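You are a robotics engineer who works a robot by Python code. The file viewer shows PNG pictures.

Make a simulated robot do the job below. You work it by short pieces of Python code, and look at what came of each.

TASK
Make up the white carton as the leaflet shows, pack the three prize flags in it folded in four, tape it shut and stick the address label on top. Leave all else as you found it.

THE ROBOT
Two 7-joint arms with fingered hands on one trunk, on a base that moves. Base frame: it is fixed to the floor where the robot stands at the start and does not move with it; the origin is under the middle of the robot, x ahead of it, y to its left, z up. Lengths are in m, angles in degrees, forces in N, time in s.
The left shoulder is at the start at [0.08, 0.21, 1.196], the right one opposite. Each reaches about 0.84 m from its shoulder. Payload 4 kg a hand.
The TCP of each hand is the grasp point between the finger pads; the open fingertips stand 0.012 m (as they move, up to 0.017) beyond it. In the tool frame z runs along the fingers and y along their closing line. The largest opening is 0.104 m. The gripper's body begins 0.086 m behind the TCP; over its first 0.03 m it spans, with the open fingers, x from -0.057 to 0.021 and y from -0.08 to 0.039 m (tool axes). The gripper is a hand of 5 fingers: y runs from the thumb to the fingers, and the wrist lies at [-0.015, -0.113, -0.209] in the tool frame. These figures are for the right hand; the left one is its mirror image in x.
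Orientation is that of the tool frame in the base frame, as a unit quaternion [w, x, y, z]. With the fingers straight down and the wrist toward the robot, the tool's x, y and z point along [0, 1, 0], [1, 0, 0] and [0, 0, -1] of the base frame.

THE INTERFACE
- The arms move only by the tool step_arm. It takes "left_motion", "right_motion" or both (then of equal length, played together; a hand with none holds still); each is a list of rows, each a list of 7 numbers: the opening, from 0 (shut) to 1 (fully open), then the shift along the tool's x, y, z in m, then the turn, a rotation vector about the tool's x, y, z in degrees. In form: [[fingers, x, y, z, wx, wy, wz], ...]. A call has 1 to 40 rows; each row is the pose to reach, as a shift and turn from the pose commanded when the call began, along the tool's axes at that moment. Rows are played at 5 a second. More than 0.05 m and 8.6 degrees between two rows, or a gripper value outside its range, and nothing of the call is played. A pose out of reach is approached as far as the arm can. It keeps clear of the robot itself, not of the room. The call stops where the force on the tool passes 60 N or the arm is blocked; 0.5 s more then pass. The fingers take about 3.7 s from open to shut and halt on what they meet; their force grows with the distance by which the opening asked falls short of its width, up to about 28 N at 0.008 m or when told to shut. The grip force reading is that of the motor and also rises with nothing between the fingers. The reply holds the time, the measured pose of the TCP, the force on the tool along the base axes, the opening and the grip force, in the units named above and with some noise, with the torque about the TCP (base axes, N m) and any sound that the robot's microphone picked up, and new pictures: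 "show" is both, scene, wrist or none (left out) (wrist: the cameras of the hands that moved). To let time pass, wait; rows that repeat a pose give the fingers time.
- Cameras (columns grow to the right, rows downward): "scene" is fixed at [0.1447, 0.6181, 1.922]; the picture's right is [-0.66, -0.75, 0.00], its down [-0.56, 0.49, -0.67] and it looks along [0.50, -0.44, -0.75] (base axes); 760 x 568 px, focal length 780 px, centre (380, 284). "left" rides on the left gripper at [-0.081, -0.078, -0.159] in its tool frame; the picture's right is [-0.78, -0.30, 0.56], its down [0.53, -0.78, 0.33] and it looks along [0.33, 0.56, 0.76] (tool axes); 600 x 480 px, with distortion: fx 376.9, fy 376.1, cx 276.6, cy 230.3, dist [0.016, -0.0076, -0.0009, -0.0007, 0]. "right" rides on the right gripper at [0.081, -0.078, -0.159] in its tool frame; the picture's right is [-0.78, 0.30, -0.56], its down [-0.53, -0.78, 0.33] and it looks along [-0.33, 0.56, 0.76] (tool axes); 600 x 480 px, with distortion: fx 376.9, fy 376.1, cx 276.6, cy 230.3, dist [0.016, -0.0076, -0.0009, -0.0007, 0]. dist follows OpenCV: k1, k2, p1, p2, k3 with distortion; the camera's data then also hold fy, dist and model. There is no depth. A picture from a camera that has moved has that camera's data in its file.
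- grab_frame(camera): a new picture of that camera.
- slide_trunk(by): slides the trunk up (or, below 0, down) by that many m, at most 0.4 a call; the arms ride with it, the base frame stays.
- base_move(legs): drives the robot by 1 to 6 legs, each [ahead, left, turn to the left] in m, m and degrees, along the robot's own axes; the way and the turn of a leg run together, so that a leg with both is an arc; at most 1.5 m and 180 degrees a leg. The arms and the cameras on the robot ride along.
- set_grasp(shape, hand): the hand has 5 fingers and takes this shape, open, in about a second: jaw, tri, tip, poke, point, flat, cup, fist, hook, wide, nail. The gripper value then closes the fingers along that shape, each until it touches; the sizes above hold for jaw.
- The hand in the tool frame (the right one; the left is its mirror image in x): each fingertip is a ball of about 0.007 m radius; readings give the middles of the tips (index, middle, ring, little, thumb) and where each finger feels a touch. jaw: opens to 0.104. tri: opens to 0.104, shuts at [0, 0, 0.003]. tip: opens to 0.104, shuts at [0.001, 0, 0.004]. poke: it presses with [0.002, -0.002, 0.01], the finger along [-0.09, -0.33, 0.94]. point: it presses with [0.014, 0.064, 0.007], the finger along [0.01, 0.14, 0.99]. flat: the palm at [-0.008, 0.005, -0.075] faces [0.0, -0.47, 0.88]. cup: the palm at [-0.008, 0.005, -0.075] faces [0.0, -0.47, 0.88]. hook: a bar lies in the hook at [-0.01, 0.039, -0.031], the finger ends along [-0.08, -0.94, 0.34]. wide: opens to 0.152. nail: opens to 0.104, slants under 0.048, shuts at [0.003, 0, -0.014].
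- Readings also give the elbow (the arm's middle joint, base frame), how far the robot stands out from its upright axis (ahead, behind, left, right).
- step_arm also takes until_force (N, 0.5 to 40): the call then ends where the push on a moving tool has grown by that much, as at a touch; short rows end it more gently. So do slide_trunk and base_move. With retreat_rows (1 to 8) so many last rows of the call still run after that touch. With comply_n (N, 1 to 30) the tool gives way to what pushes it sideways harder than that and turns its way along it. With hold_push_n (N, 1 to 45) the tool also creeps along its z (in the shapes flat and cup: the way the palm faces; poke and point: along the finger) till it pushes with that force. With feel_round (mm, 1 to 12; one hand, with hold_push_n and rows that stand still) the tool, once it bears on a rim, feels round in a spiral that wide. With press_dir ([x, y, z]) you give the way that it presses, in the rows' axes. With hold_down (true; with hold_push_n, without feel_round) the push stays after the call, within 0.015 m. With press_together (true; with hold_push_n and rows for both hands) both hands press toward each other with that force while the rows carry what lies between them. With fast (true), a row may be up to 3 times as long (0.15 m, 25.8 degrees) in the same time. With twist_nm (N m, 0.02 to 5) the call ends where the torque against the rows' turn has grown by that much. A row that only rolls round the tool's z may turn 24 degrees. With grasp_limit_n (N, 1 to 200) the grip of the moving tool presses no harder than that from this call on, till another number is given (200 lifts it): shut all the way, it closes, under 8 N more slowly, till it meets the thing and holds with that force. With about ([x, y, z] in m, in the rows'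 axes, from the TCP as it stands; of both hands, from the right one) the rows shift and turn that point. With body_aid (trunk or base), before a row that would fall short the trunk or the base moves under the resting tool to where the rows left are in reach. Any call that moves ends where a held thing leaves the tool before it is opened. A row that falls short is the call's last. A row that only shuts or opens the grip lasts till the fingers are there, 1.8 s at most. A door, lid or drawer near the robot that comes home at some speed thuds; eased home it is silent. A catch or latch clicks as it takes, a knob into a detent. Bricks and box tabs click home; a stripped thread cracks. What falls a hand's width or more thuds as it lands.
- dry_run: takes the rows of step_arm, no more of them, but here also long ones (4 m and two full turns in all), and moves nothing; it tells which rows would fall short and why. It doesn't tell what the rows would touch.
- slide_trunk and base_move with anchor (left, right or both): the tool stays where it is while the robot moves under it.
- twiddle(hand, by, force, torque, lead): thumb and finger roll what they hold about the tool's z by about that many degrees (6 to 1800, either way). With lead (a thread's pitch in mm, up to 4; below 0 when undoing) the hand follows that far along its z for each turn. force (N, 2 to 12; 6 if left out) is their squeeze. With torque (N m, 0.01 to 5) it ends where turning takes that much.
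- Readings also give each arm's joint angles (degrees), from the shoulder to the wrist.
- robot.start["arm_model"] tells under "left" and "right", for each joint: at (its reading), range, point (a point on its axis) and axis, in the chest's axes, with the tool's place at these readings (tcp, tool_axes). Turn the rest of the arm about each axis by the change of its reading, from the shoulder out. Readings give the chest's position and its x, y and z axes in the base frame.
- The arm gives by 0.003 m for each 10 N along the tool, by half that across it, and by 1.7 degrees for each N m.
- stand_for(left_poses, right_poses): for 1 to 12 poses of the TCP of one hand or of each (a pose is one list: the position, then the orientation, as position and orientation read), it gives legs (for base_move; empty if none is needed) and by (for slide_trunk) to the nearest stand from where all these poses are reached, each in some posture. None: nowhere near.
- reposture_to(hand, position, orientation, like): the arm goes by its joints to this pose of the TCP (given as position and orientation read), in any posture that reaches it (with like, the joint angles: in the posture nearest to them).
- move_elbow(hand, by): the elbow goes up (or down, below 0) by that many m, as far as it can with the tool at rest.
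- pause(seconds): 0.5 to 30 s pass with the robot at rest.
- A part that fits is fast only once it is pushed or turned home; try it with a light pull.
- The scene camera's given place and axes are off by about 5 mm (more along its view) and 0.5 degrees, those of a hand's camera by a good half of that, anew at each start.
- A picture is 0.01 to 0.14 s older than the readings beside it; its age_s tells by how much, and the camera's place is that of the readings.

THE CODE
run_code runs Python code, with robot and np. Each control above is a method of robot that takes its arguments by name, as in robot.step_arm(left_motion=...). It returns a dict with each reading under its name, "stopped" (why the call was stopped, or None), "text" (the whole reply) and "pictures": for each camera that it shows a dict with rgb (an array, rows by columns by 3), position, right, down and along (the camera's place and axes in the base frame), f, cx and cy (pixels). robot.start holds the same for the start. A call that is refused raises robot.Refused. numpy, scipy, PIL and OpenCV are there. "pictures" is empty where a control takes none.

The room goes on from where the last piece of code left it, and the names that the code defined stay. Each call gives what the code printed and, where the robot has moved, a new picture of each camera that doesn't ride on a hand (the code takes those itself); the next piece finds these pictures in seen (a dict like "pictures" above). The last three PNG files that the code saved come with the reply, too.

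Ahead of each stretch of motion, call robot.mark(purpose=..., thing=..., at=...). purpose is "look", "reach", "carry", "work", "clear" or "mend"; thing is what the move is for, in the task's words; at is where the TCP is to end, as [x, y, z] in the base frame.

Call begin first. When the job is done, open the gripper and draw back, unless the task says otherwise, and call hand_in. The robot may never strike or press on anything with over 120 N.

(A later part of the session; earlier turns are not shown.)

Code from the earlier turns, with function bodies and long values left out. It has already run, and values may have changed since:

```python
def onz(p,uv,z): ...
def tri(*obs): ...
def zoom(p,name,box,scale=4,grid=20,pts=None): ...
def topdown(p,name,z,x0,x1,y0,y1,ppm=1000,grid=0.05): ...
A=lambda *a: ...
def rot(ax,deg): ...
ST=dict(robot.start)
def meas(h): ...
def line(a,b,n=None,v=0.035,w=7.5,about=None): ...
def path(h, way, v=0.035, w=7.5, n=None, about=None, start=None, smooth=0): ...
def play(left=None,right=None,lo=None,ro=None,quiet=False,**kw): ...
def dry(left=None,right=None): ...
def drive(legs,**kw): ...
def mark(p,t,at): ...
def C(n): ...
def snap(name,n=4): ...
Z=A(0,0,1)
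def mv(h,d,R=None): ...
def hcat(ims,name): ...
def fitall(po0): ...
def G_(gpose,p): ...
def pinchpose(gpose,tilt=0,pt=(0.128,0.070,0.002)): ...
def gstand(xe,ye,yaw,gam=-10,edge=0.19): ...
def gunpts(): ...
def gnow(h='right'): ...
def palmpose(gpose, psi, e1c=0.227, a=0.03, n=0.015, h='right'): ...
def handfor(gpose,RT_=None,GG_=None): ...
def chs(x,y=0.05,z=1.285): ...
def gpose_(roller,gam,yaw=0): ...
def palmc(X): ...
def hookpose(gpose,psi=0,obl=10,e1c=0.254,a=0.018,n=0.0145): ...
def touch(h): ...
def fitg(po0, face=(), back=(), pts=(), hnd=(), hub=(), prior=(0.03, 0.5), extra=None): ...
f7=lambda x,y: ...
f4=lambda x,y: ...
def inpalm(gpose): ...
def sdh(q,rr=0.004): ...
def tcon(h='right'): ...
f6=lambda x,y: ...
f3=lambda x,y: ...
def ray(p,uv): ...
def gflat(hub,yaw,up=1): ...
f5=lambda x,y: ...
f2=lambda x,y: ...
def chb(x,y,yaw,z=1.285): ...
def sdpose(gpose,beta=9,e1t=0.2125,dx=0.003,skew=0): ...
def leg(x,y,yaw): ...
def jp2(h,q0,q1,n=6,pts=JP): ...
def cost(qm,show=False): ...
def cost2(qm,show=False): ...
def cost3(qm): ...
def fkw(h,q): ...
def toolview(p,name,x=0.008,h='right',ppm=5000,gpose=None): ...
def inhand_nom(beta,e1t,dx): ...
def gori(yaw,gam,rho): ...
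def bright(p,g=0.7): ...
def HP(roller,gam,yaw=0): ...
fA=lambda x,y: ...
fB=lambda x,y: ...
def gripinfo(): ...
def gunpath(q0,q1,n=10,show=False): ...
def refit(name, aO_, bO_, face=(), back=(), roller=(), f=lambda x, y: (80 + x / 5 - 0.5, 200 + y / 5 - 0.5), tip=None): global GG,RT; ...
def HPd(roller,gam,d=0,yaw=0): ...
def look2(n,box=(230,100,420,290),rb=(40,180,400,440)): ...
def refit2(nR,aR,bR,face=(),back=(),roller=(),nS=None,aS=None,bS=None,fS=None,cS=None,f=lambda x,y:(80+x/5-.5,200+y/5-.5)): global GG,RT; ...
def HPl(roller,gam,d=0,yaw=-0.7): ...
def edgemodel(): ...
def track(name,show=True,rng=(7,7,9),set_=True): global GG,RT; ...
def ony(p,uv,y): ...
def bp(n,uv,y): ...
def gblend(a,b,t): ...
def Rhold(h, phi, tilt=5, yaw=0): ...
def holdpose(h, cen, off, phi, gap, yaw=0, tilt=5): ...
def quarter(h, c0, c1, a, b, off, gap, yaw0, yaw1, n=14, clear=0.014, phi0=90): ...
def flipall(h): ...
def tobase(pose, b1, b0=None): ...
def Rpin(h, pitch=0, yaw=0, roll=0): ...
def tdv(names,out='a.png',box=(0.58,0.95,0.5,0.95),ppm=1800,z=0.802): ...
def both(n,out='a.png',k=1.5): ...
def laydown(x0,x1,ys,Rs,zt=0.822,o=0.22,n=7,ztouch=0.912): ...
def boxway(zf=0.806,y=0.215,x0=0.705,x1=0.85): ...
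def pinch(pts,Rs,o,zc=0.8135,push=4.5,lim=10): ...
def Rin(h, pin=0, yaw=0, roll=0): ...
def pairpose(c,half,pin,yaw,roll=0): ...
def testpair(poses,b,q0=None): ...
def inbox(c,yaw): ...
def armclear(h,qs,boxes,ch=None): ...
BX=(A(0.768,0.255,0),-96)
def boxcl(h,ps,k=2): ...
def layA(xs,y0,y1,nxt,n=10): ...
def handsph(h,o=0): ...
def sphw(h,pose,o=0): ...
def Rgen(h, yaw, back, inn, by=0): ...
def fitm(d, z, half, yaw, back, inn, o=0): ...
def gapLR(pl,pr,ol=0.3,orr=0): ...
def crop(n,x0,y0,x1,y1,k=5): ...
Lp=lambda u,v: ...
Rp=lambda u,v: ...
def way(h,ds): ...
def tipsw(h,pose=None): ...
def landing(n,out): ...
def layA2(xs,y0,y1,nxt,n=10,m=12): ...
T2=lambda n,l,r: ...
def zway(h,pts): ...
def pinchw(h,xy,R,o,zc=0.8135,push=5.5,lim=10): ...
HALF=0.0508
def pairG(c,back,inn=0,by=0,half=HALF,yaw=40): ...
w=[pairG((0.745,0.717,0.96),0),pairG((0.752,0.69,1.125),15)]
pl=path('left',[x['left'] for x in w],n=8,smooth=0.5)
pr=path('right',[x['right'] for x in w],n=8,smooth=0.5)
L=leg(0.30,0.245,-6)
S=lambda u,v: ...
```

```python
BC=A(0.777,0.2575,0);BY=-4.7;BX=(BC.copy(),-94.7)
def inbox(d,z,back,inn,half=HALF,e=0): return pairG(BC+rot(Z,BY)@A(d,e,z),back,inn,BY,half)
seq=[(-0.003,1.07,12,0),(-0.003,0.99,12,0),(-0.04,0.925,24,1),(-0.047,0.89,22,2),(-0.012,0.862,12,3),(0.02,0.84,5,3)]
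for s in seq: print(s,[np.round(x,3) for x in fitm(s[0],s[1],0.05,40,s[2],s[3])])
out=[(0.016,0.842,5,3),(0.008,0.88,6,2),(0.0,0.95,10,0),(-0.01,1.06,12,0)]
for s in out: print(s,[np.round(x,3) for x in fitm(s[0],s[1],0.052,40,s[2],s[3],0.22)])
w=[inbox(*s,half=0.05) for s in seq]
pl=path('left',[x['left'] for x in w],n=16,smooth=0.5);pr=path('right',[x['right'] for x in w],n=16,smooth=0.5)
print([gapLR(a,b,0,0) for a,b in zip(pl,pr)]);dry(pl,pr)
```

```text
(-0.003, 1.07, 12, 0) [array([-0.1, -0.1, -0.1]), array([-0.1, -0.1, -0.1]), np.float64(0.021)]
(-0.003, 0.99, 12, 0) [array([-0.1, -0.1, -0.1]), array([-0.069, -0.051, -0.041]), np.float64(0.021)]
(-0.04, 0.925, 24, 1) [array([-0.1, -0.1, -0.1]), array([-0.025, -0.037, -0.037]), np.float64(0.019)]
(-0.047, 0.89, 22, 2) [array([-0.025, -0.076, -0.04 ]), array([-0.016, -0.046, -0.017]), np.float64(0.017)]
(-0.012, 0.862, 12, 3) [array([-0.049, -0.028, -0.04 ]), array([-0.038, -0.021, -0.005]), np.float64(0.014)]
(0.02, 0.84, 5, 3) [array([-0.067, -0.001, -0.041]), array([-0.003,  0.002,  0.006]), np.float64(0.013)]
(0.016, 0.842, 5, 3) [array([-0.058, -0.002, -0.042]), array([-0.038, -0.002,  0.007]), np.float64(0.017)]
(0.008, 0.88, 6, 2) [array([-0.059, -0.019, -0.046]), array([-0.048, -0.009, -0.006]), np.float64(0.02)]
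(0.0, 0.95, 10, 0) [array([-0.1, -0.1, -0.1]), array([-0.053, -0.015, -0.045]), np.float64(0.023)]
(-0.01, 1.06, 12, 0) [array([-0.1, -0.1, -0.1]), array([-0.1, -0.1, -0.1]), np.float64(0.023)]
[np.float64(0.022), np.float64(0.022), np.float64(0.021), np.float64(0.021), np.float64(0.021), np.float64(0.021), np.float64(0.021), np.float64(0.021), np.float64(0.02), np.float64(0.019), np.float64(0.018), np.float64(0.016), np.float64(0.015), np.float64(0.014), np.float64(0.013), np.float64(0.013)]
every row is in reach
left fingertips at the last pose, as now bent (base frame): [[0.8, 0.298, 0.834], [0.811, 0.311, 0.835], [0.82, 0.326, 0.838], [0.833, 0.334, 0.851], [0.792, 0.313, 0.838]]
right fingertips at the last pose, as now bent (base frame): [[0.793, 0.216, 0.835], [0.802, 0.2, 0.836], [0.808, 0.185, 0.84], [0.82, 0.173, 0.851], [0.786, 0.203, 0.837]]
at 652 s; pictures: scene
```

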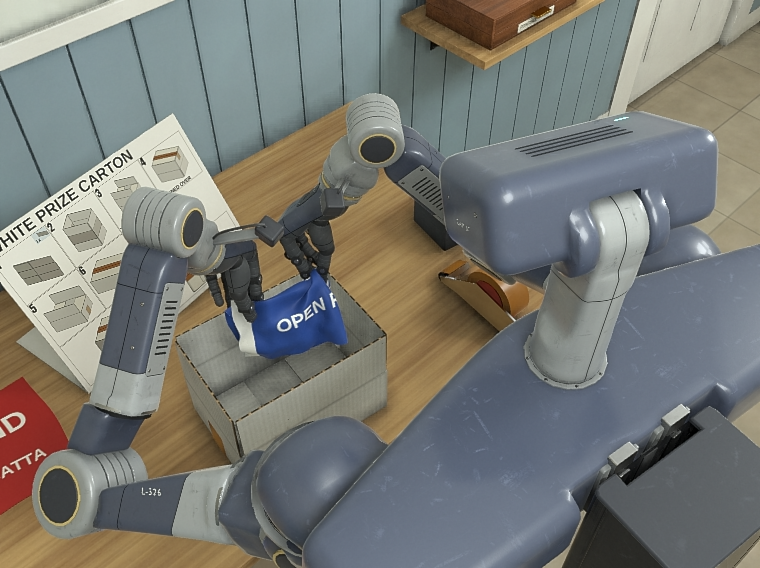

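```python
print(boxcl('right',pr),boxcl('left',pl))
```

```text
(11, np.float64(0.0), np.float64(0.065), array([ 21.,  41., -71.,  81.,  35., -64.,   9.])) (17, np.float64(0.0), np.float64(0.065), array([ 48.,  44., -85.,  89.,  45., -61.,  -1.]))
at 652 s; pictures: none, as the robot has not moved
```

```python
mark('carry','blue prize flag',[0.797,0.256,0.84])
r=play(pl,pr,lo=0,ro=0)
for s in('sc','L','R'): snap(s+'177')
both(177,'a177.png')
```

```text
t 655.9 stopped: None
  l P [0.8005 0.3064 0.8398] err [-0.5  0.7 -0.2] 0.3deg F [-0.4, -4.4, 1.8] T [0.49, 0.06, 0.05] open 0.0 gf 10.1 q [47, 38, -78, 89, 41, -65, -5]
  r P [0.793  0.2071 0.8392] err [ 0.2  1.1 -0.8] 0.3deg F [-0.9, 2.0, 0.6] T [-0.28, -0.08, -0.02] open 0.0 gf 10.2 q [17, 36, -63, 81, 30, -66, 4]
  | left joints allow a turn about the tool's z of: [150.0, -90.0]
  | right joints allow a turn about the tool's z of: [90.0, -100.0]
  | stops so far: 1, the hardest at 62 N
at 656 s; pictures: scene, a177.png
```

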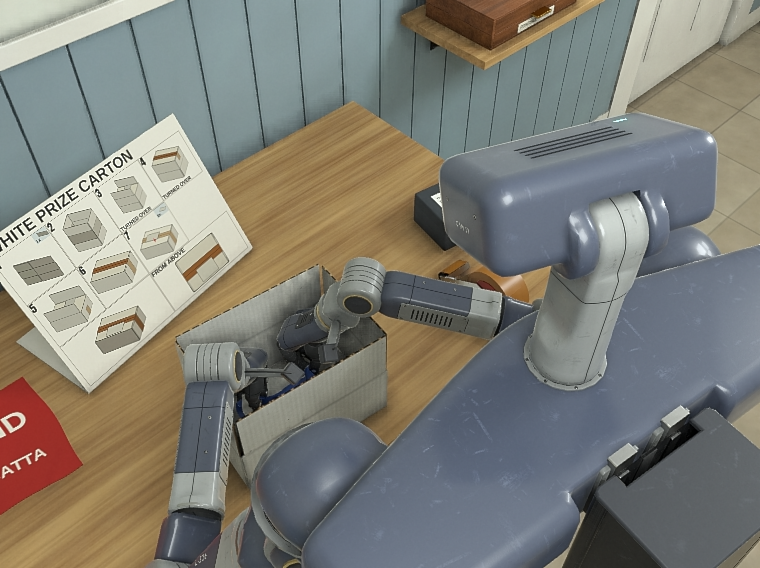

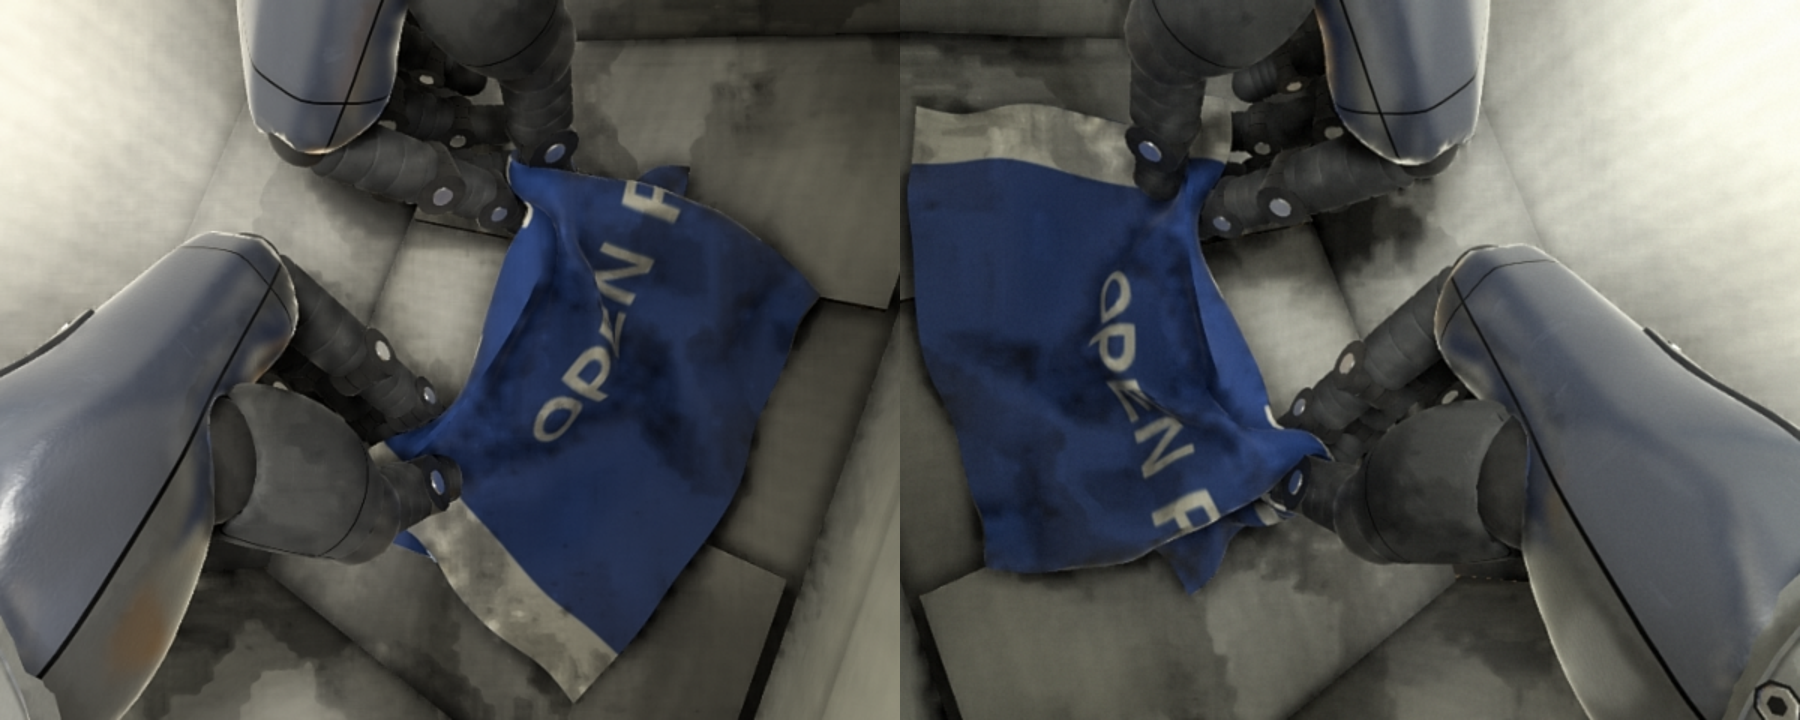

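```python
mark('clear','blue prize flag',[0.767,0.258,1.07])
out=[(0.019,0.841,5,3),(0.018,0.885,6,2),(0.005,0.95,10,0),(-0.01,1.07,12,0)]
w=[inbox(*s,half=0.052) for s in out]
pl=[w[0]['left']]*2+path('left',[x['left'] for x in w[1:]],start=w[0]['left'],n=8,smooth=0.5);pr=[w[0]['right']]*2+path('right',[x['right'] for x in w[1:]],start=w[0]['right'],n=8,smooth=0.5)
r=play(pl,pr,lo=0.24,ro=0.24)
for s in('sc','L','R'): snap(s+'178')
both(178,'a178.png');hcat([topdown(C(n),'/tmp/t.jpg',0.812,0.66,0.90,0.11,0.41,2600,0.05) for n in('L178','R178')],'t178.png')
```

```text
t 659.0 stopped: None
  l P [0.7718 0.3104 1.0693] err [ 0.5  0.3 -0.7] 0.2deg F [1.4, -1.4, 0.8] T [0.24, 0.2, -0.04] open 0.0261 gf 0.1 q [38, 64, -56, 101, 68, -96, 12]
  r P [0.7627 0.2074 1.0702] err [-0.1  0.9  0.2] 0.2deg F [1.6, -0.3, 0.2] T [-0.14, 0.35, 0.04] open 0.027 gf 0.0 q [11, 61, -47, 94, 54, -100, 19]
  | left joints allow a turn about the tool's z of: [120.0, -110.0]
  | right joints allow a turn about the tool's z of: [110.0, -110.0]
  | stops so far: 1, the hardest at 62 N
at 659 s; pictures: scene, a178.png, t178.png
```

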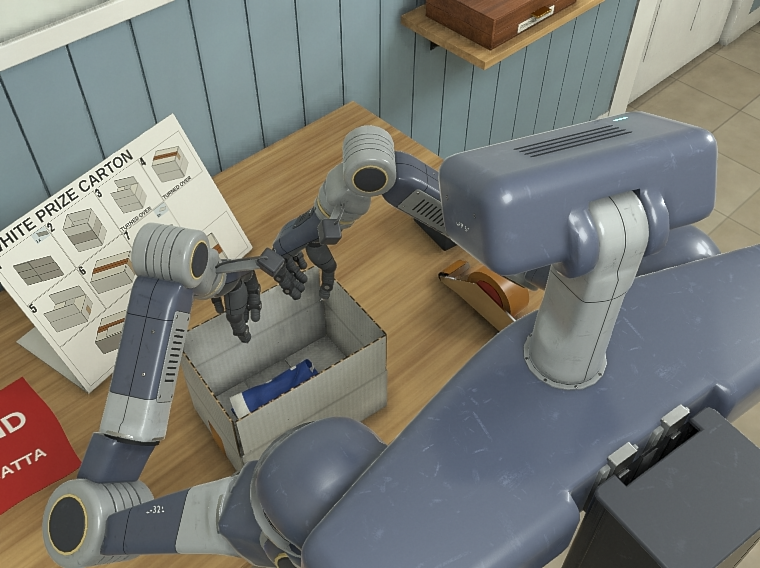

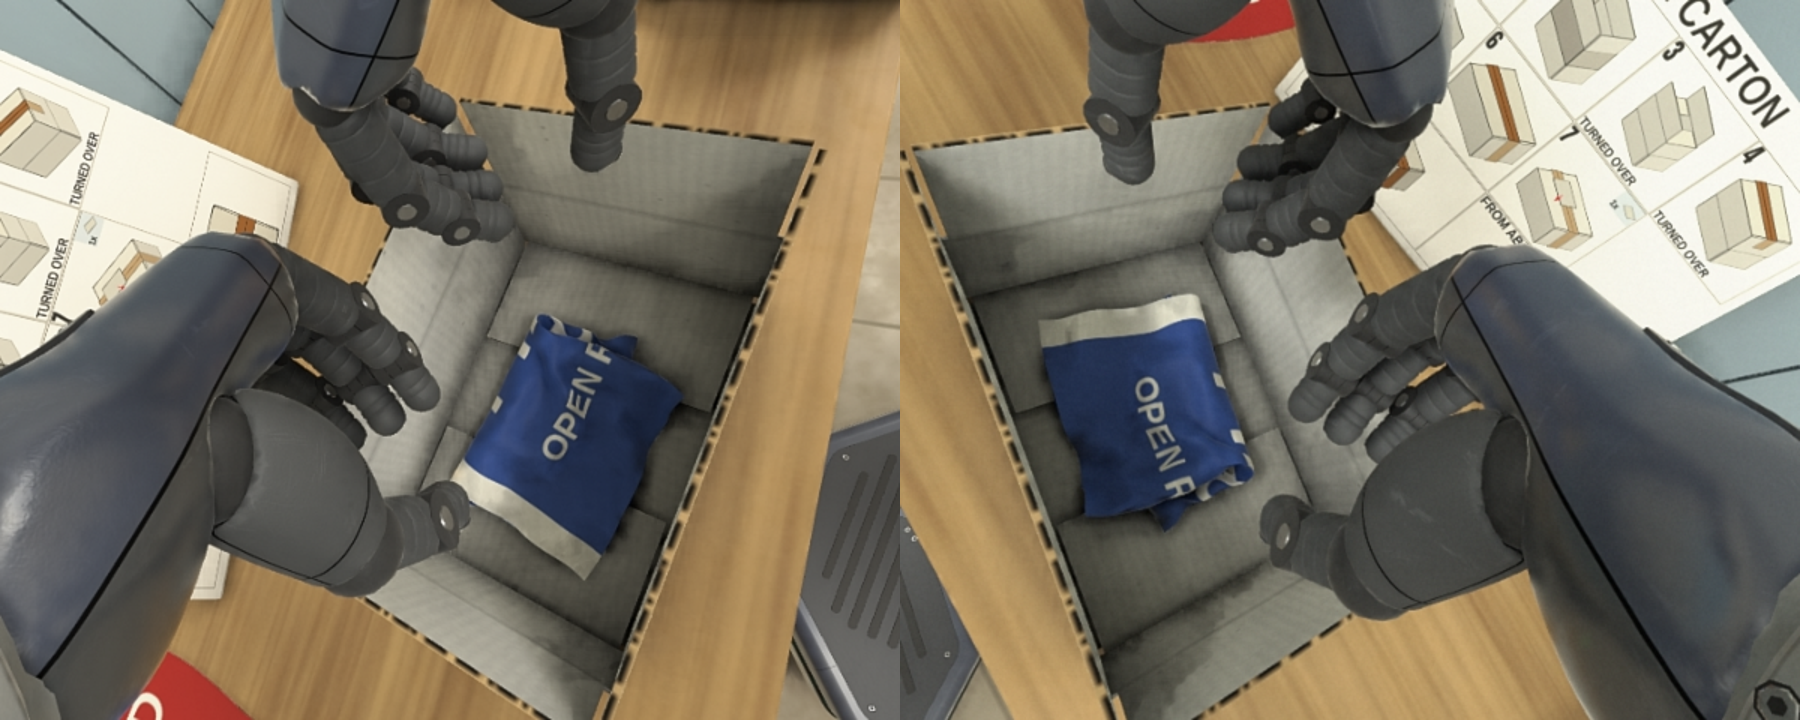

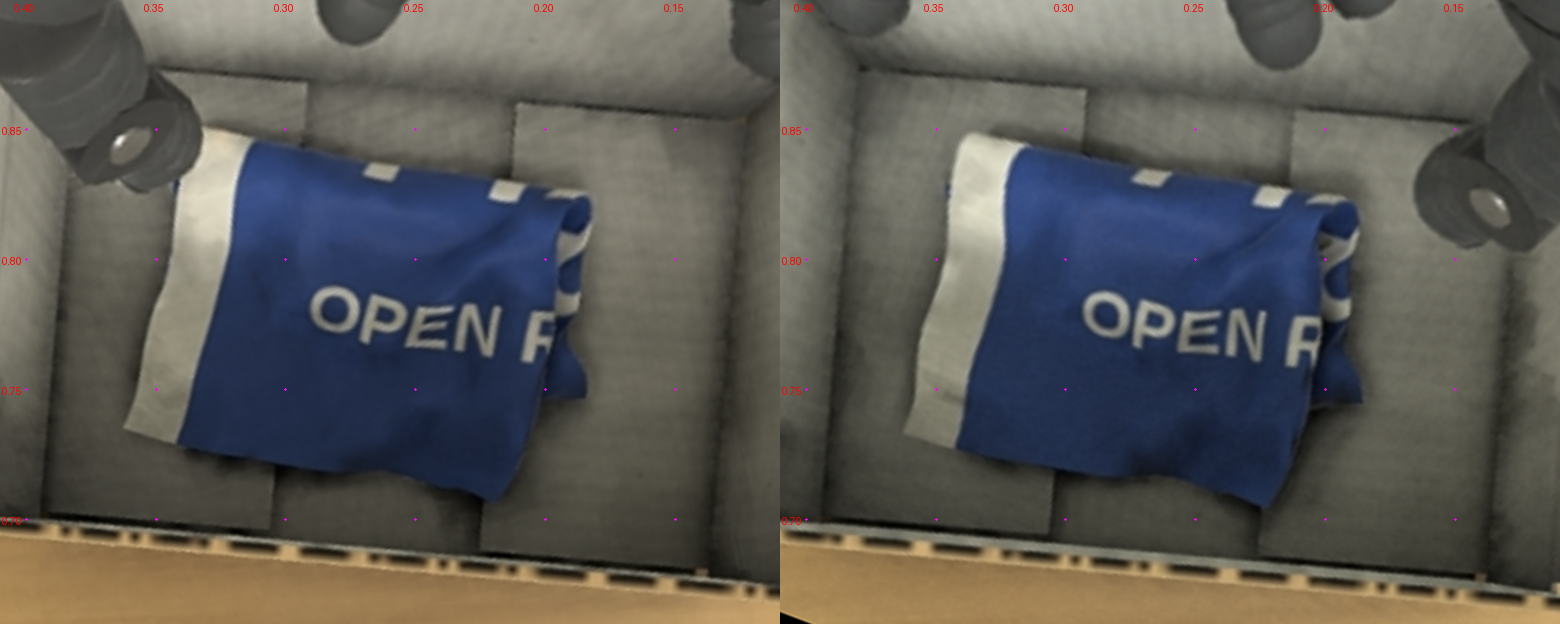

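```python
mark('reach','red prize flag',[0.77,0.69,1.07])
r=drive([leg(0.305,0.67,0)])
for s in('L','R'): snap(s+'179')
hcat([topdown(C(n),'/tmp/t.jpg',0.801,0.80,1.20,0.50,0.95,1800,0.05) for n in('L179','R179')],'t179.png')
print(meas('left')[0],meas('right')[0])
```

```text
t 662.2 stopped: None
  l P [0.767  0.7802 1.0691] err [0. 0. 0.] 0.0deg F [0.5, -2.0, 0.8] T [0.31, -0.09, -0.04] open 0.0261 gf 0.1 q [38, 64, -56, 101, 68, -96, 12]
  r P [0.7684 0.6767 1.07  ] err [0. 0. 0.] 0.0deg F [1.0, -1.4, 1.3] T [-0.17, -0.03, 0.1] open 0.027 gf 0.0 q [11, 61, -47, 94, 54, -100, 19]
  | stops so far: 1, the hardest at 62 N
[0.303, 0.6652, -0.4] [0.3071, 0.6699, 1.2495]
[0.767  0.7802 1.0691] [0.7684 0.6767 1.07  ]
at 662 s; pictures: scene, t179.png
```

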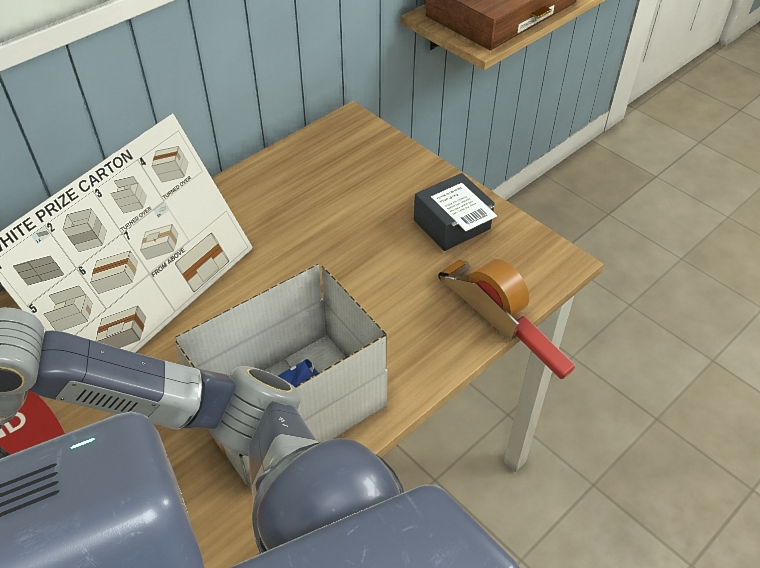

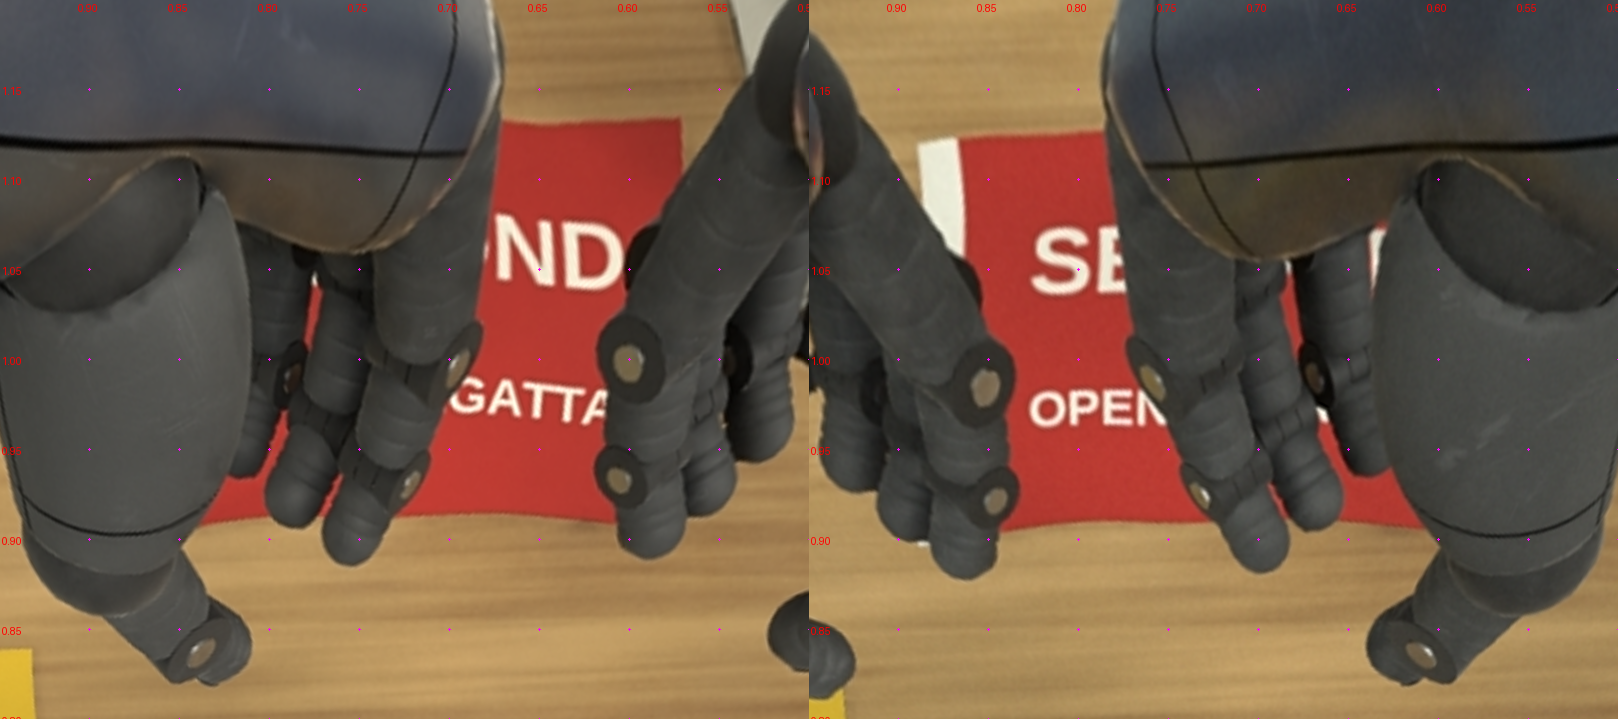

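```python
mark('reach','red prize flag',[0.935,0.73,0.814])
RL=Rgen('left',32,0,0);RR=Rgen('right',32,0,0)
pl=path('left',[(A(0.915,0.845,0.90),RL),(A(0.932,0.848,0.84),RL),(A(0.932,0.848,0.8135),RL)],smooth=0.5)
pr=path('right',[(A(0.92,0.62,0.90),RR),(A(0.938,0.615,0.84),RR),(A(0.938,0.615,0.8135),RR)],n=len(pl),smooth=0.5)
dl=line(pl[-1],(pl[-1][0]+A(-0.25,0.003,0),RL),n=9);dr=line(pr[-1],(pr[-1][0]+A(-0.256,0.003,0),RR),n=9)
dry(pl+dl,pr+dr)
r=play(pl,pr,lo=0.24,ro=0.24,quiet=True)
mark('carry','red prize flag',[0.682,0.735,0.814])
r=play([pl[-1]]*2+dl,[pr[-1]]*2+dr,lo=0.24,ro=0.24,hold_push_n=3.5)
for s in('L','R'): snap(s+'180')
both(180,'a180.png')
```

```text
every row is in reach
left fingertips at the last pose, as now bent (base frame): [[0.696, 0.835, 0.811], [0.705, 0.85, 0.81], [0.713, 0.863, 0.814], [0.724, 0.876, 0.826], [0.665, 0.861, 0.811]]
right fingertips at the last pose, as now bent (base frame): [[0.696, 0.633, 0.809], [0.705, 0.619, 0.809], [0.714, 0.604, 0.813], [0.723, 0.594, 0.826], [0.665, 0.606, 0.81]]
t 668.0 stopped: None
  l P [0.6819 0.8507 0.8123] err [-0.1 -0.3 -1.2] 0.1deg F [-0.4, -0.4, 6.3] T [0.28, 0.18, 0.01] open 0.0244 gf 0.1 q [107, 33, -124, 110, 35, -53, -13]
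  r P [0.6825 0.6177 0.813 ] err [ 0.5 -0.3 -0.5] 0.2deg F [1.4, 1.9, 5.4] T [-0.23, 0.22, 0.01] open 0.0255 gf 0.1 q [41, -16, -51, 107, 3, -63, -27]
  | left_touch: [-, -, -, -, [-0.0019, -0.0233, 0.0121]]
  | left joints allow a turn about the tool's z of: [210.0, -140.0]
  | right joints allow a turn about the tool's z of: [10.0, -210.0]
  | stops so far: 1, the hardest at 62 N
at 668 s; pictures: scene, a180.png
```

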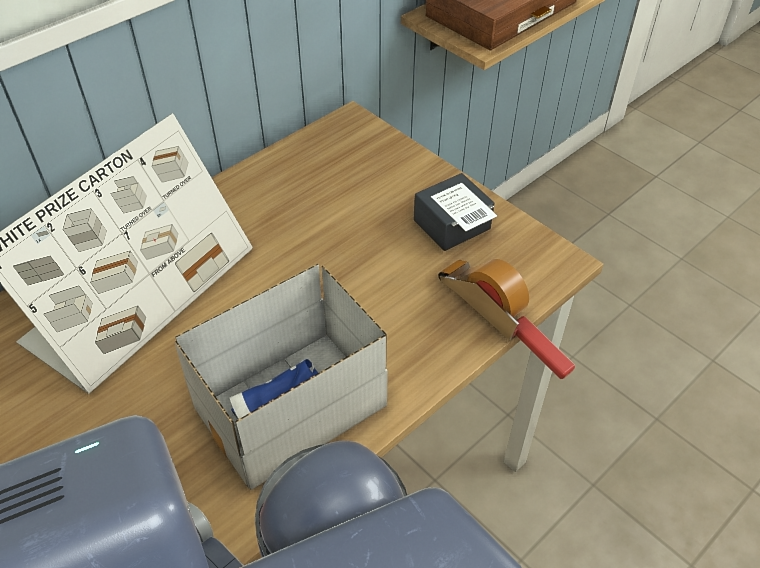

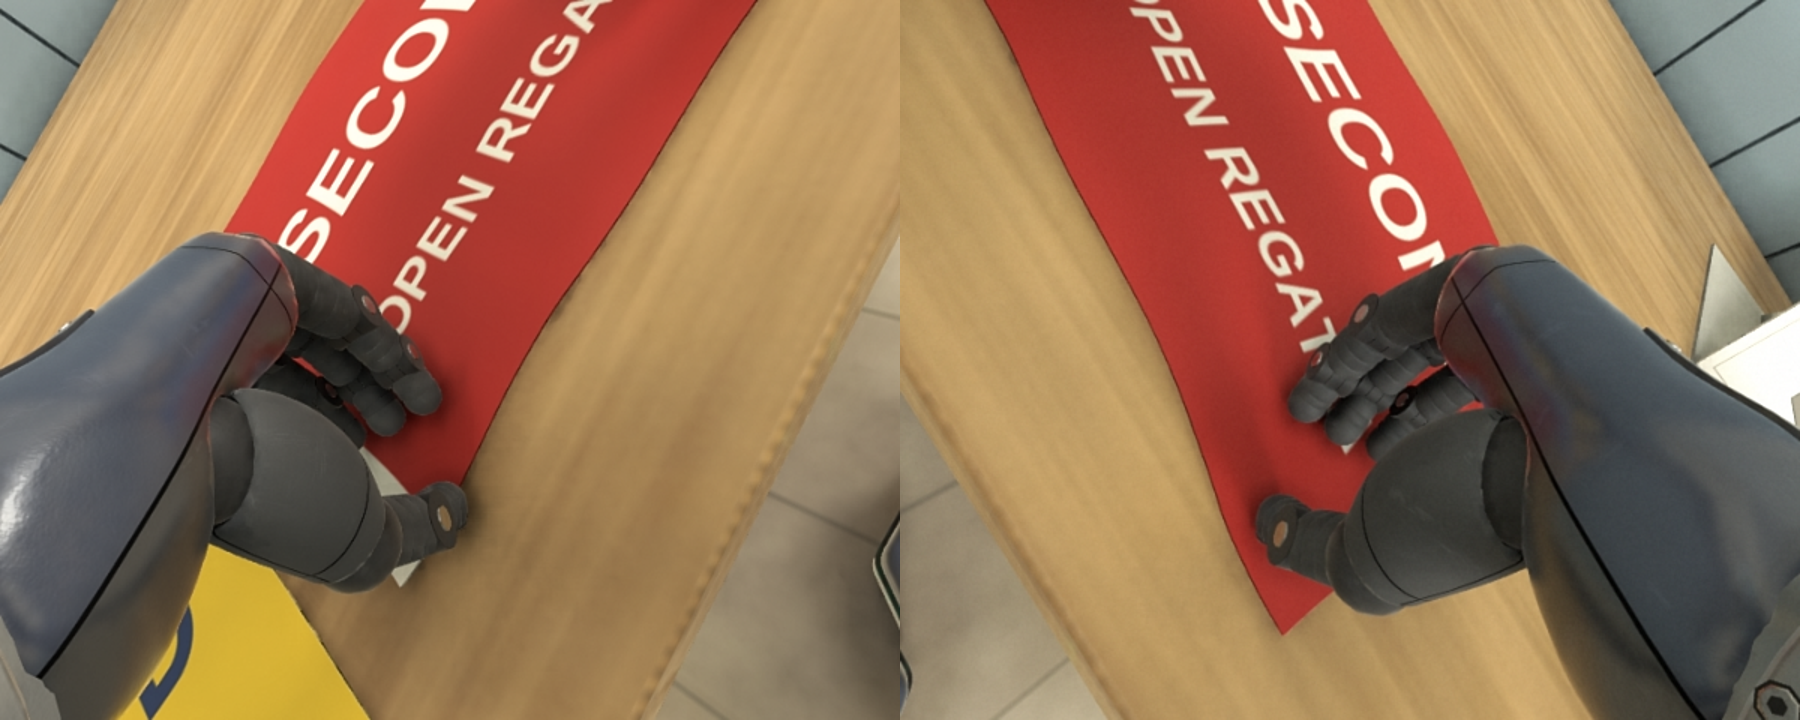

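```python
print(ST['time_s'] if 'time_s' in ST else '', meas('left')[0], meas('right')[0], ST['left_elbow'], ST['right_elbow'])
hcat([topdown(C(n),'/tmp/t.jpg',0.801,0.58,0.95,0.52,0.95,1900,0.05) for n in('L180','R180')],'t180.png')
```

```text
668.0 [0.6819 0.8507 0.8123] [0.6825 0.6177 0.813 ] [0.316, 1.041, 1.007] [0.299, 0.51, 0.966]
at 668 s; pictures: t180.png
```

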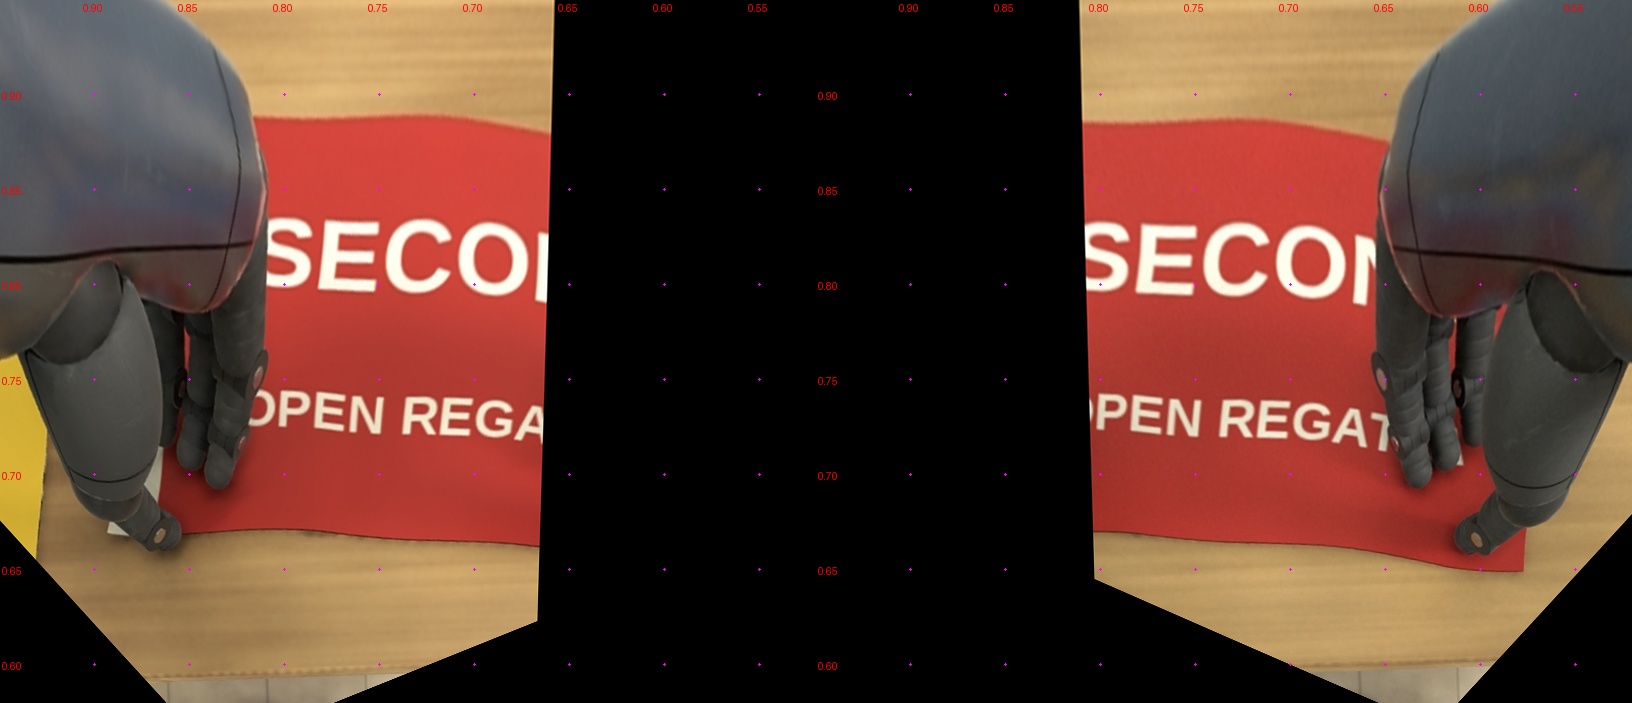

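```python
mark('reach','red prize flag',[0.777,0.733,0.8135])
FY=-3.6;RL=Rin('left',0,FY);RR=Rin('right',0,FY)
PA={'left':(0.867,0.7275),'right':(0.686,0.739)}
pl=path('left',[mv('left',(0,0,0.035)),(A(0.80,0.80,0.885),Rgen('left',70,0,0)),(A(*PA['left'],0.862),RL),(A(*PA['left'],0.836),RL)],smooth=0.5)
pr=path('right',[mv('right',(0,0,0.035)),(A(0.685,0.66,0.875),Rgen('right',65,0,0)),(A(*PA['right'],0.862),RR),(A(*PA['right'],0.836),RR)],n=len(pl),smooth=0.5)
print(len(pl),[gapLR(a,b,0.3,0.3) for a,b in zip(pl,pr)]);dry(pl,pr)
```

```text
10 [np.float64(0.135), np.float64(0.133), np.float64(0.116), np.float64(0.105), np.float64(0.099), np.float64(0.084), np.float64(0.066), np.float64(0.069), np.float64(0.084), np.float64(0.08)]
every row is in reach
left fingertips at the last pose, as now bent (base frame): [[0.86, 0.709, 0.83], [0.877, 0.707, 0.83], [0.893, 0.706, 0.834], [0.909, 0.703, 0.846], [0.87, 0.749, 0.831]]
right fingertips at the last pose, as now bent (base frame): [[0.681, 0.759, 0.829], [0.698, 0.758, 0.829], [0.715, 0.757, 0.833], [0.73, 0.758, 0.845], [0.683, 0.718, 0.83]]
at 668 s; pictures: scene
```

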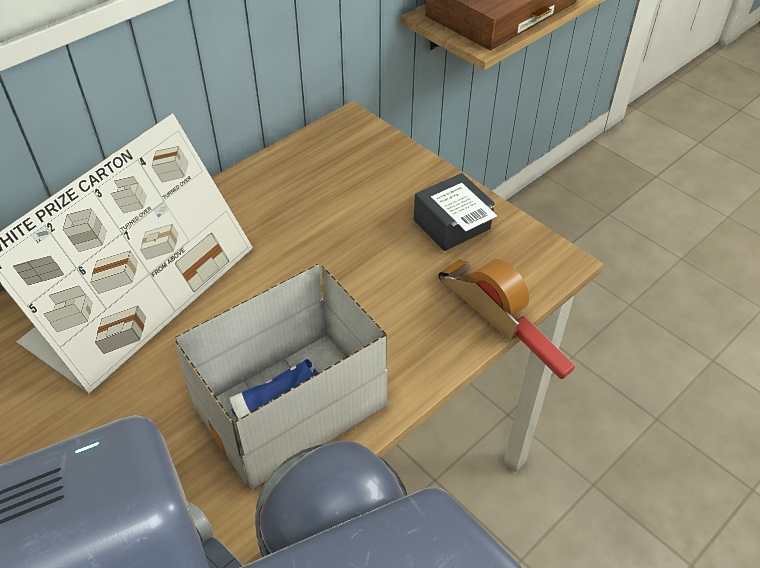

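```python
r=play(pl,pr,lo=0.3,ro=0.3)
for s in('L','R'): snap(s+'181')
landing(181,'a181.png')
hcat([topdown(C(n),'/tmp/t.jpg',0.801,0.58,0.95,0.52,0.95,1900,0.05) for n in('L181','R181')],'t181.png')
```

```text
t 670.7 stopped: None
  l P [0.8676 0.7277 0.8344] err [ 0.6  0.2 -1.6] 0.4deg F [0.1, -3.4, 0.1] T [0.64, 0.13, -0.01] open 0.0322 gf 0.2 q [17, 58, -70, 42, 92, -69, -80]
  r P [0.6856 0.739  0.8326] err [-0.4  0.  -3.4] 0.4deg F [0.7, -0.8, 1.9] T [-0.05, 0.02, 0.07] open 0.0313 gf 0.0 q [15, 26, -61, 87, 46, -70, -41]
  | left joints allow a turn about the tool's z of: [30.0, -200.0]
  | right joints allow a turn about the tool's z of: [140.0, -120.0]
  | stops so far: 1, the hardest at 62 N
at 671 s; pictures: scene, a181.png, t181.png
```

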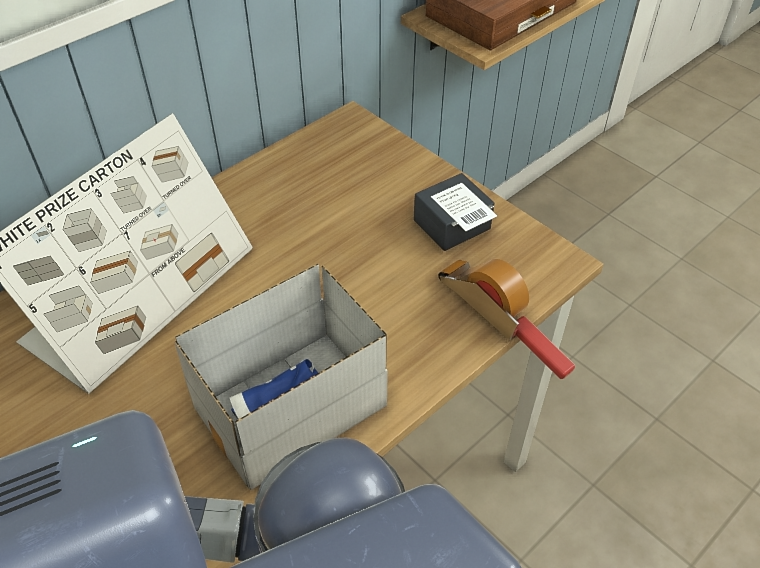

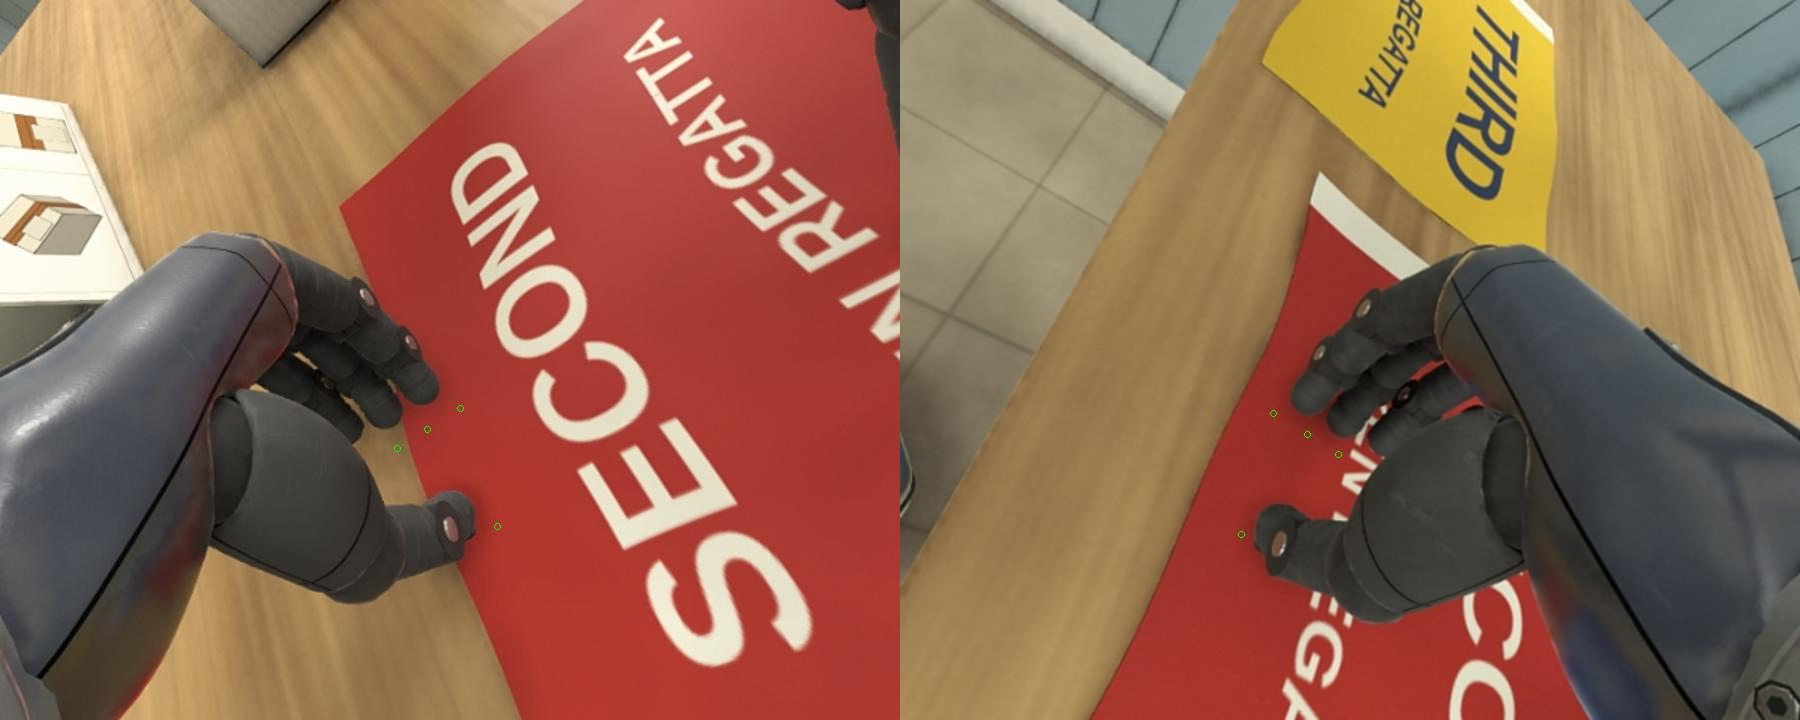

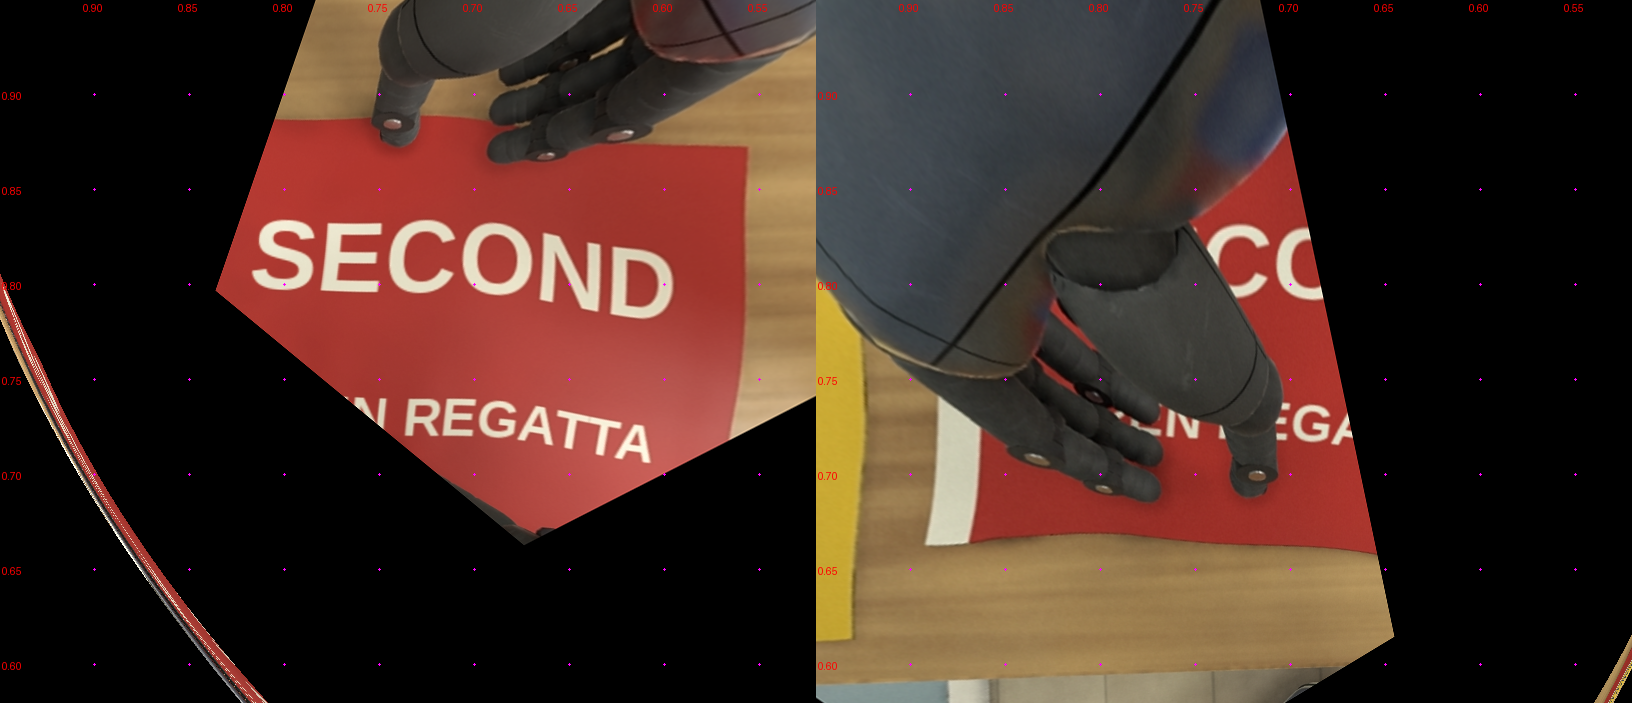

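```python
r=pinch({'left':(0.867,0.720),'right':(0.686,0.739)},{'left':RL,'right':RR},0.3)
for s in('L','R'): snap(s+'182')
both(182,'a182.png')
```

```text
t 674.0 stopped: None
  l P [0.8678 0.7203 0.814 ] err [0.8 0.3 0.5] 0.4deg F [0.6, -2.6, 4.9] T [0.46, 0.15, -0.04] open 0.0 gf 9.9 q [15, 57, -69, 38, 92, -67, -83]
  r P [0.6852 0.7382 0.8129] err [-0.8 -0.8 -0.6] 0.3deg F [0.6, -1.0, 3.7] T [-0.18, 0.04, 0.11] open 0.0 gf 10.0 q [16, 24, -62, 84, 46, -68, -44]
  | left_mean force: [0.47, -3.07, 4.81]
  | right_mean force: [0.46, 0.41, 4.51]
  | left joints allow a turn about the tool's z of: [20.0, -130.0]
  | right joints allow a turn about the tool's z of: [150.0, -110.0]
  | stops so far: 1, the hardest at 62 N
left [[-0.0074, 0.004, 0.0047], [0.0101, 0.0033, 0.0041], [0.0264, 0.0005, 0.0007], [0.043, 0.0017, -0.0118], [-0.0002, -0.0092, 0.0045]]
right [[0.0062, 0.0075, 0.0041], [-0.0113, 0.0037, 0.0044], [-0.0268, 0.0013, 0.0005], [-0.0429, 0.0021, -0.0119], [-0.0016, -0.0076, 0.0029]]
at 674 s; pictures: scene, a182.png
```

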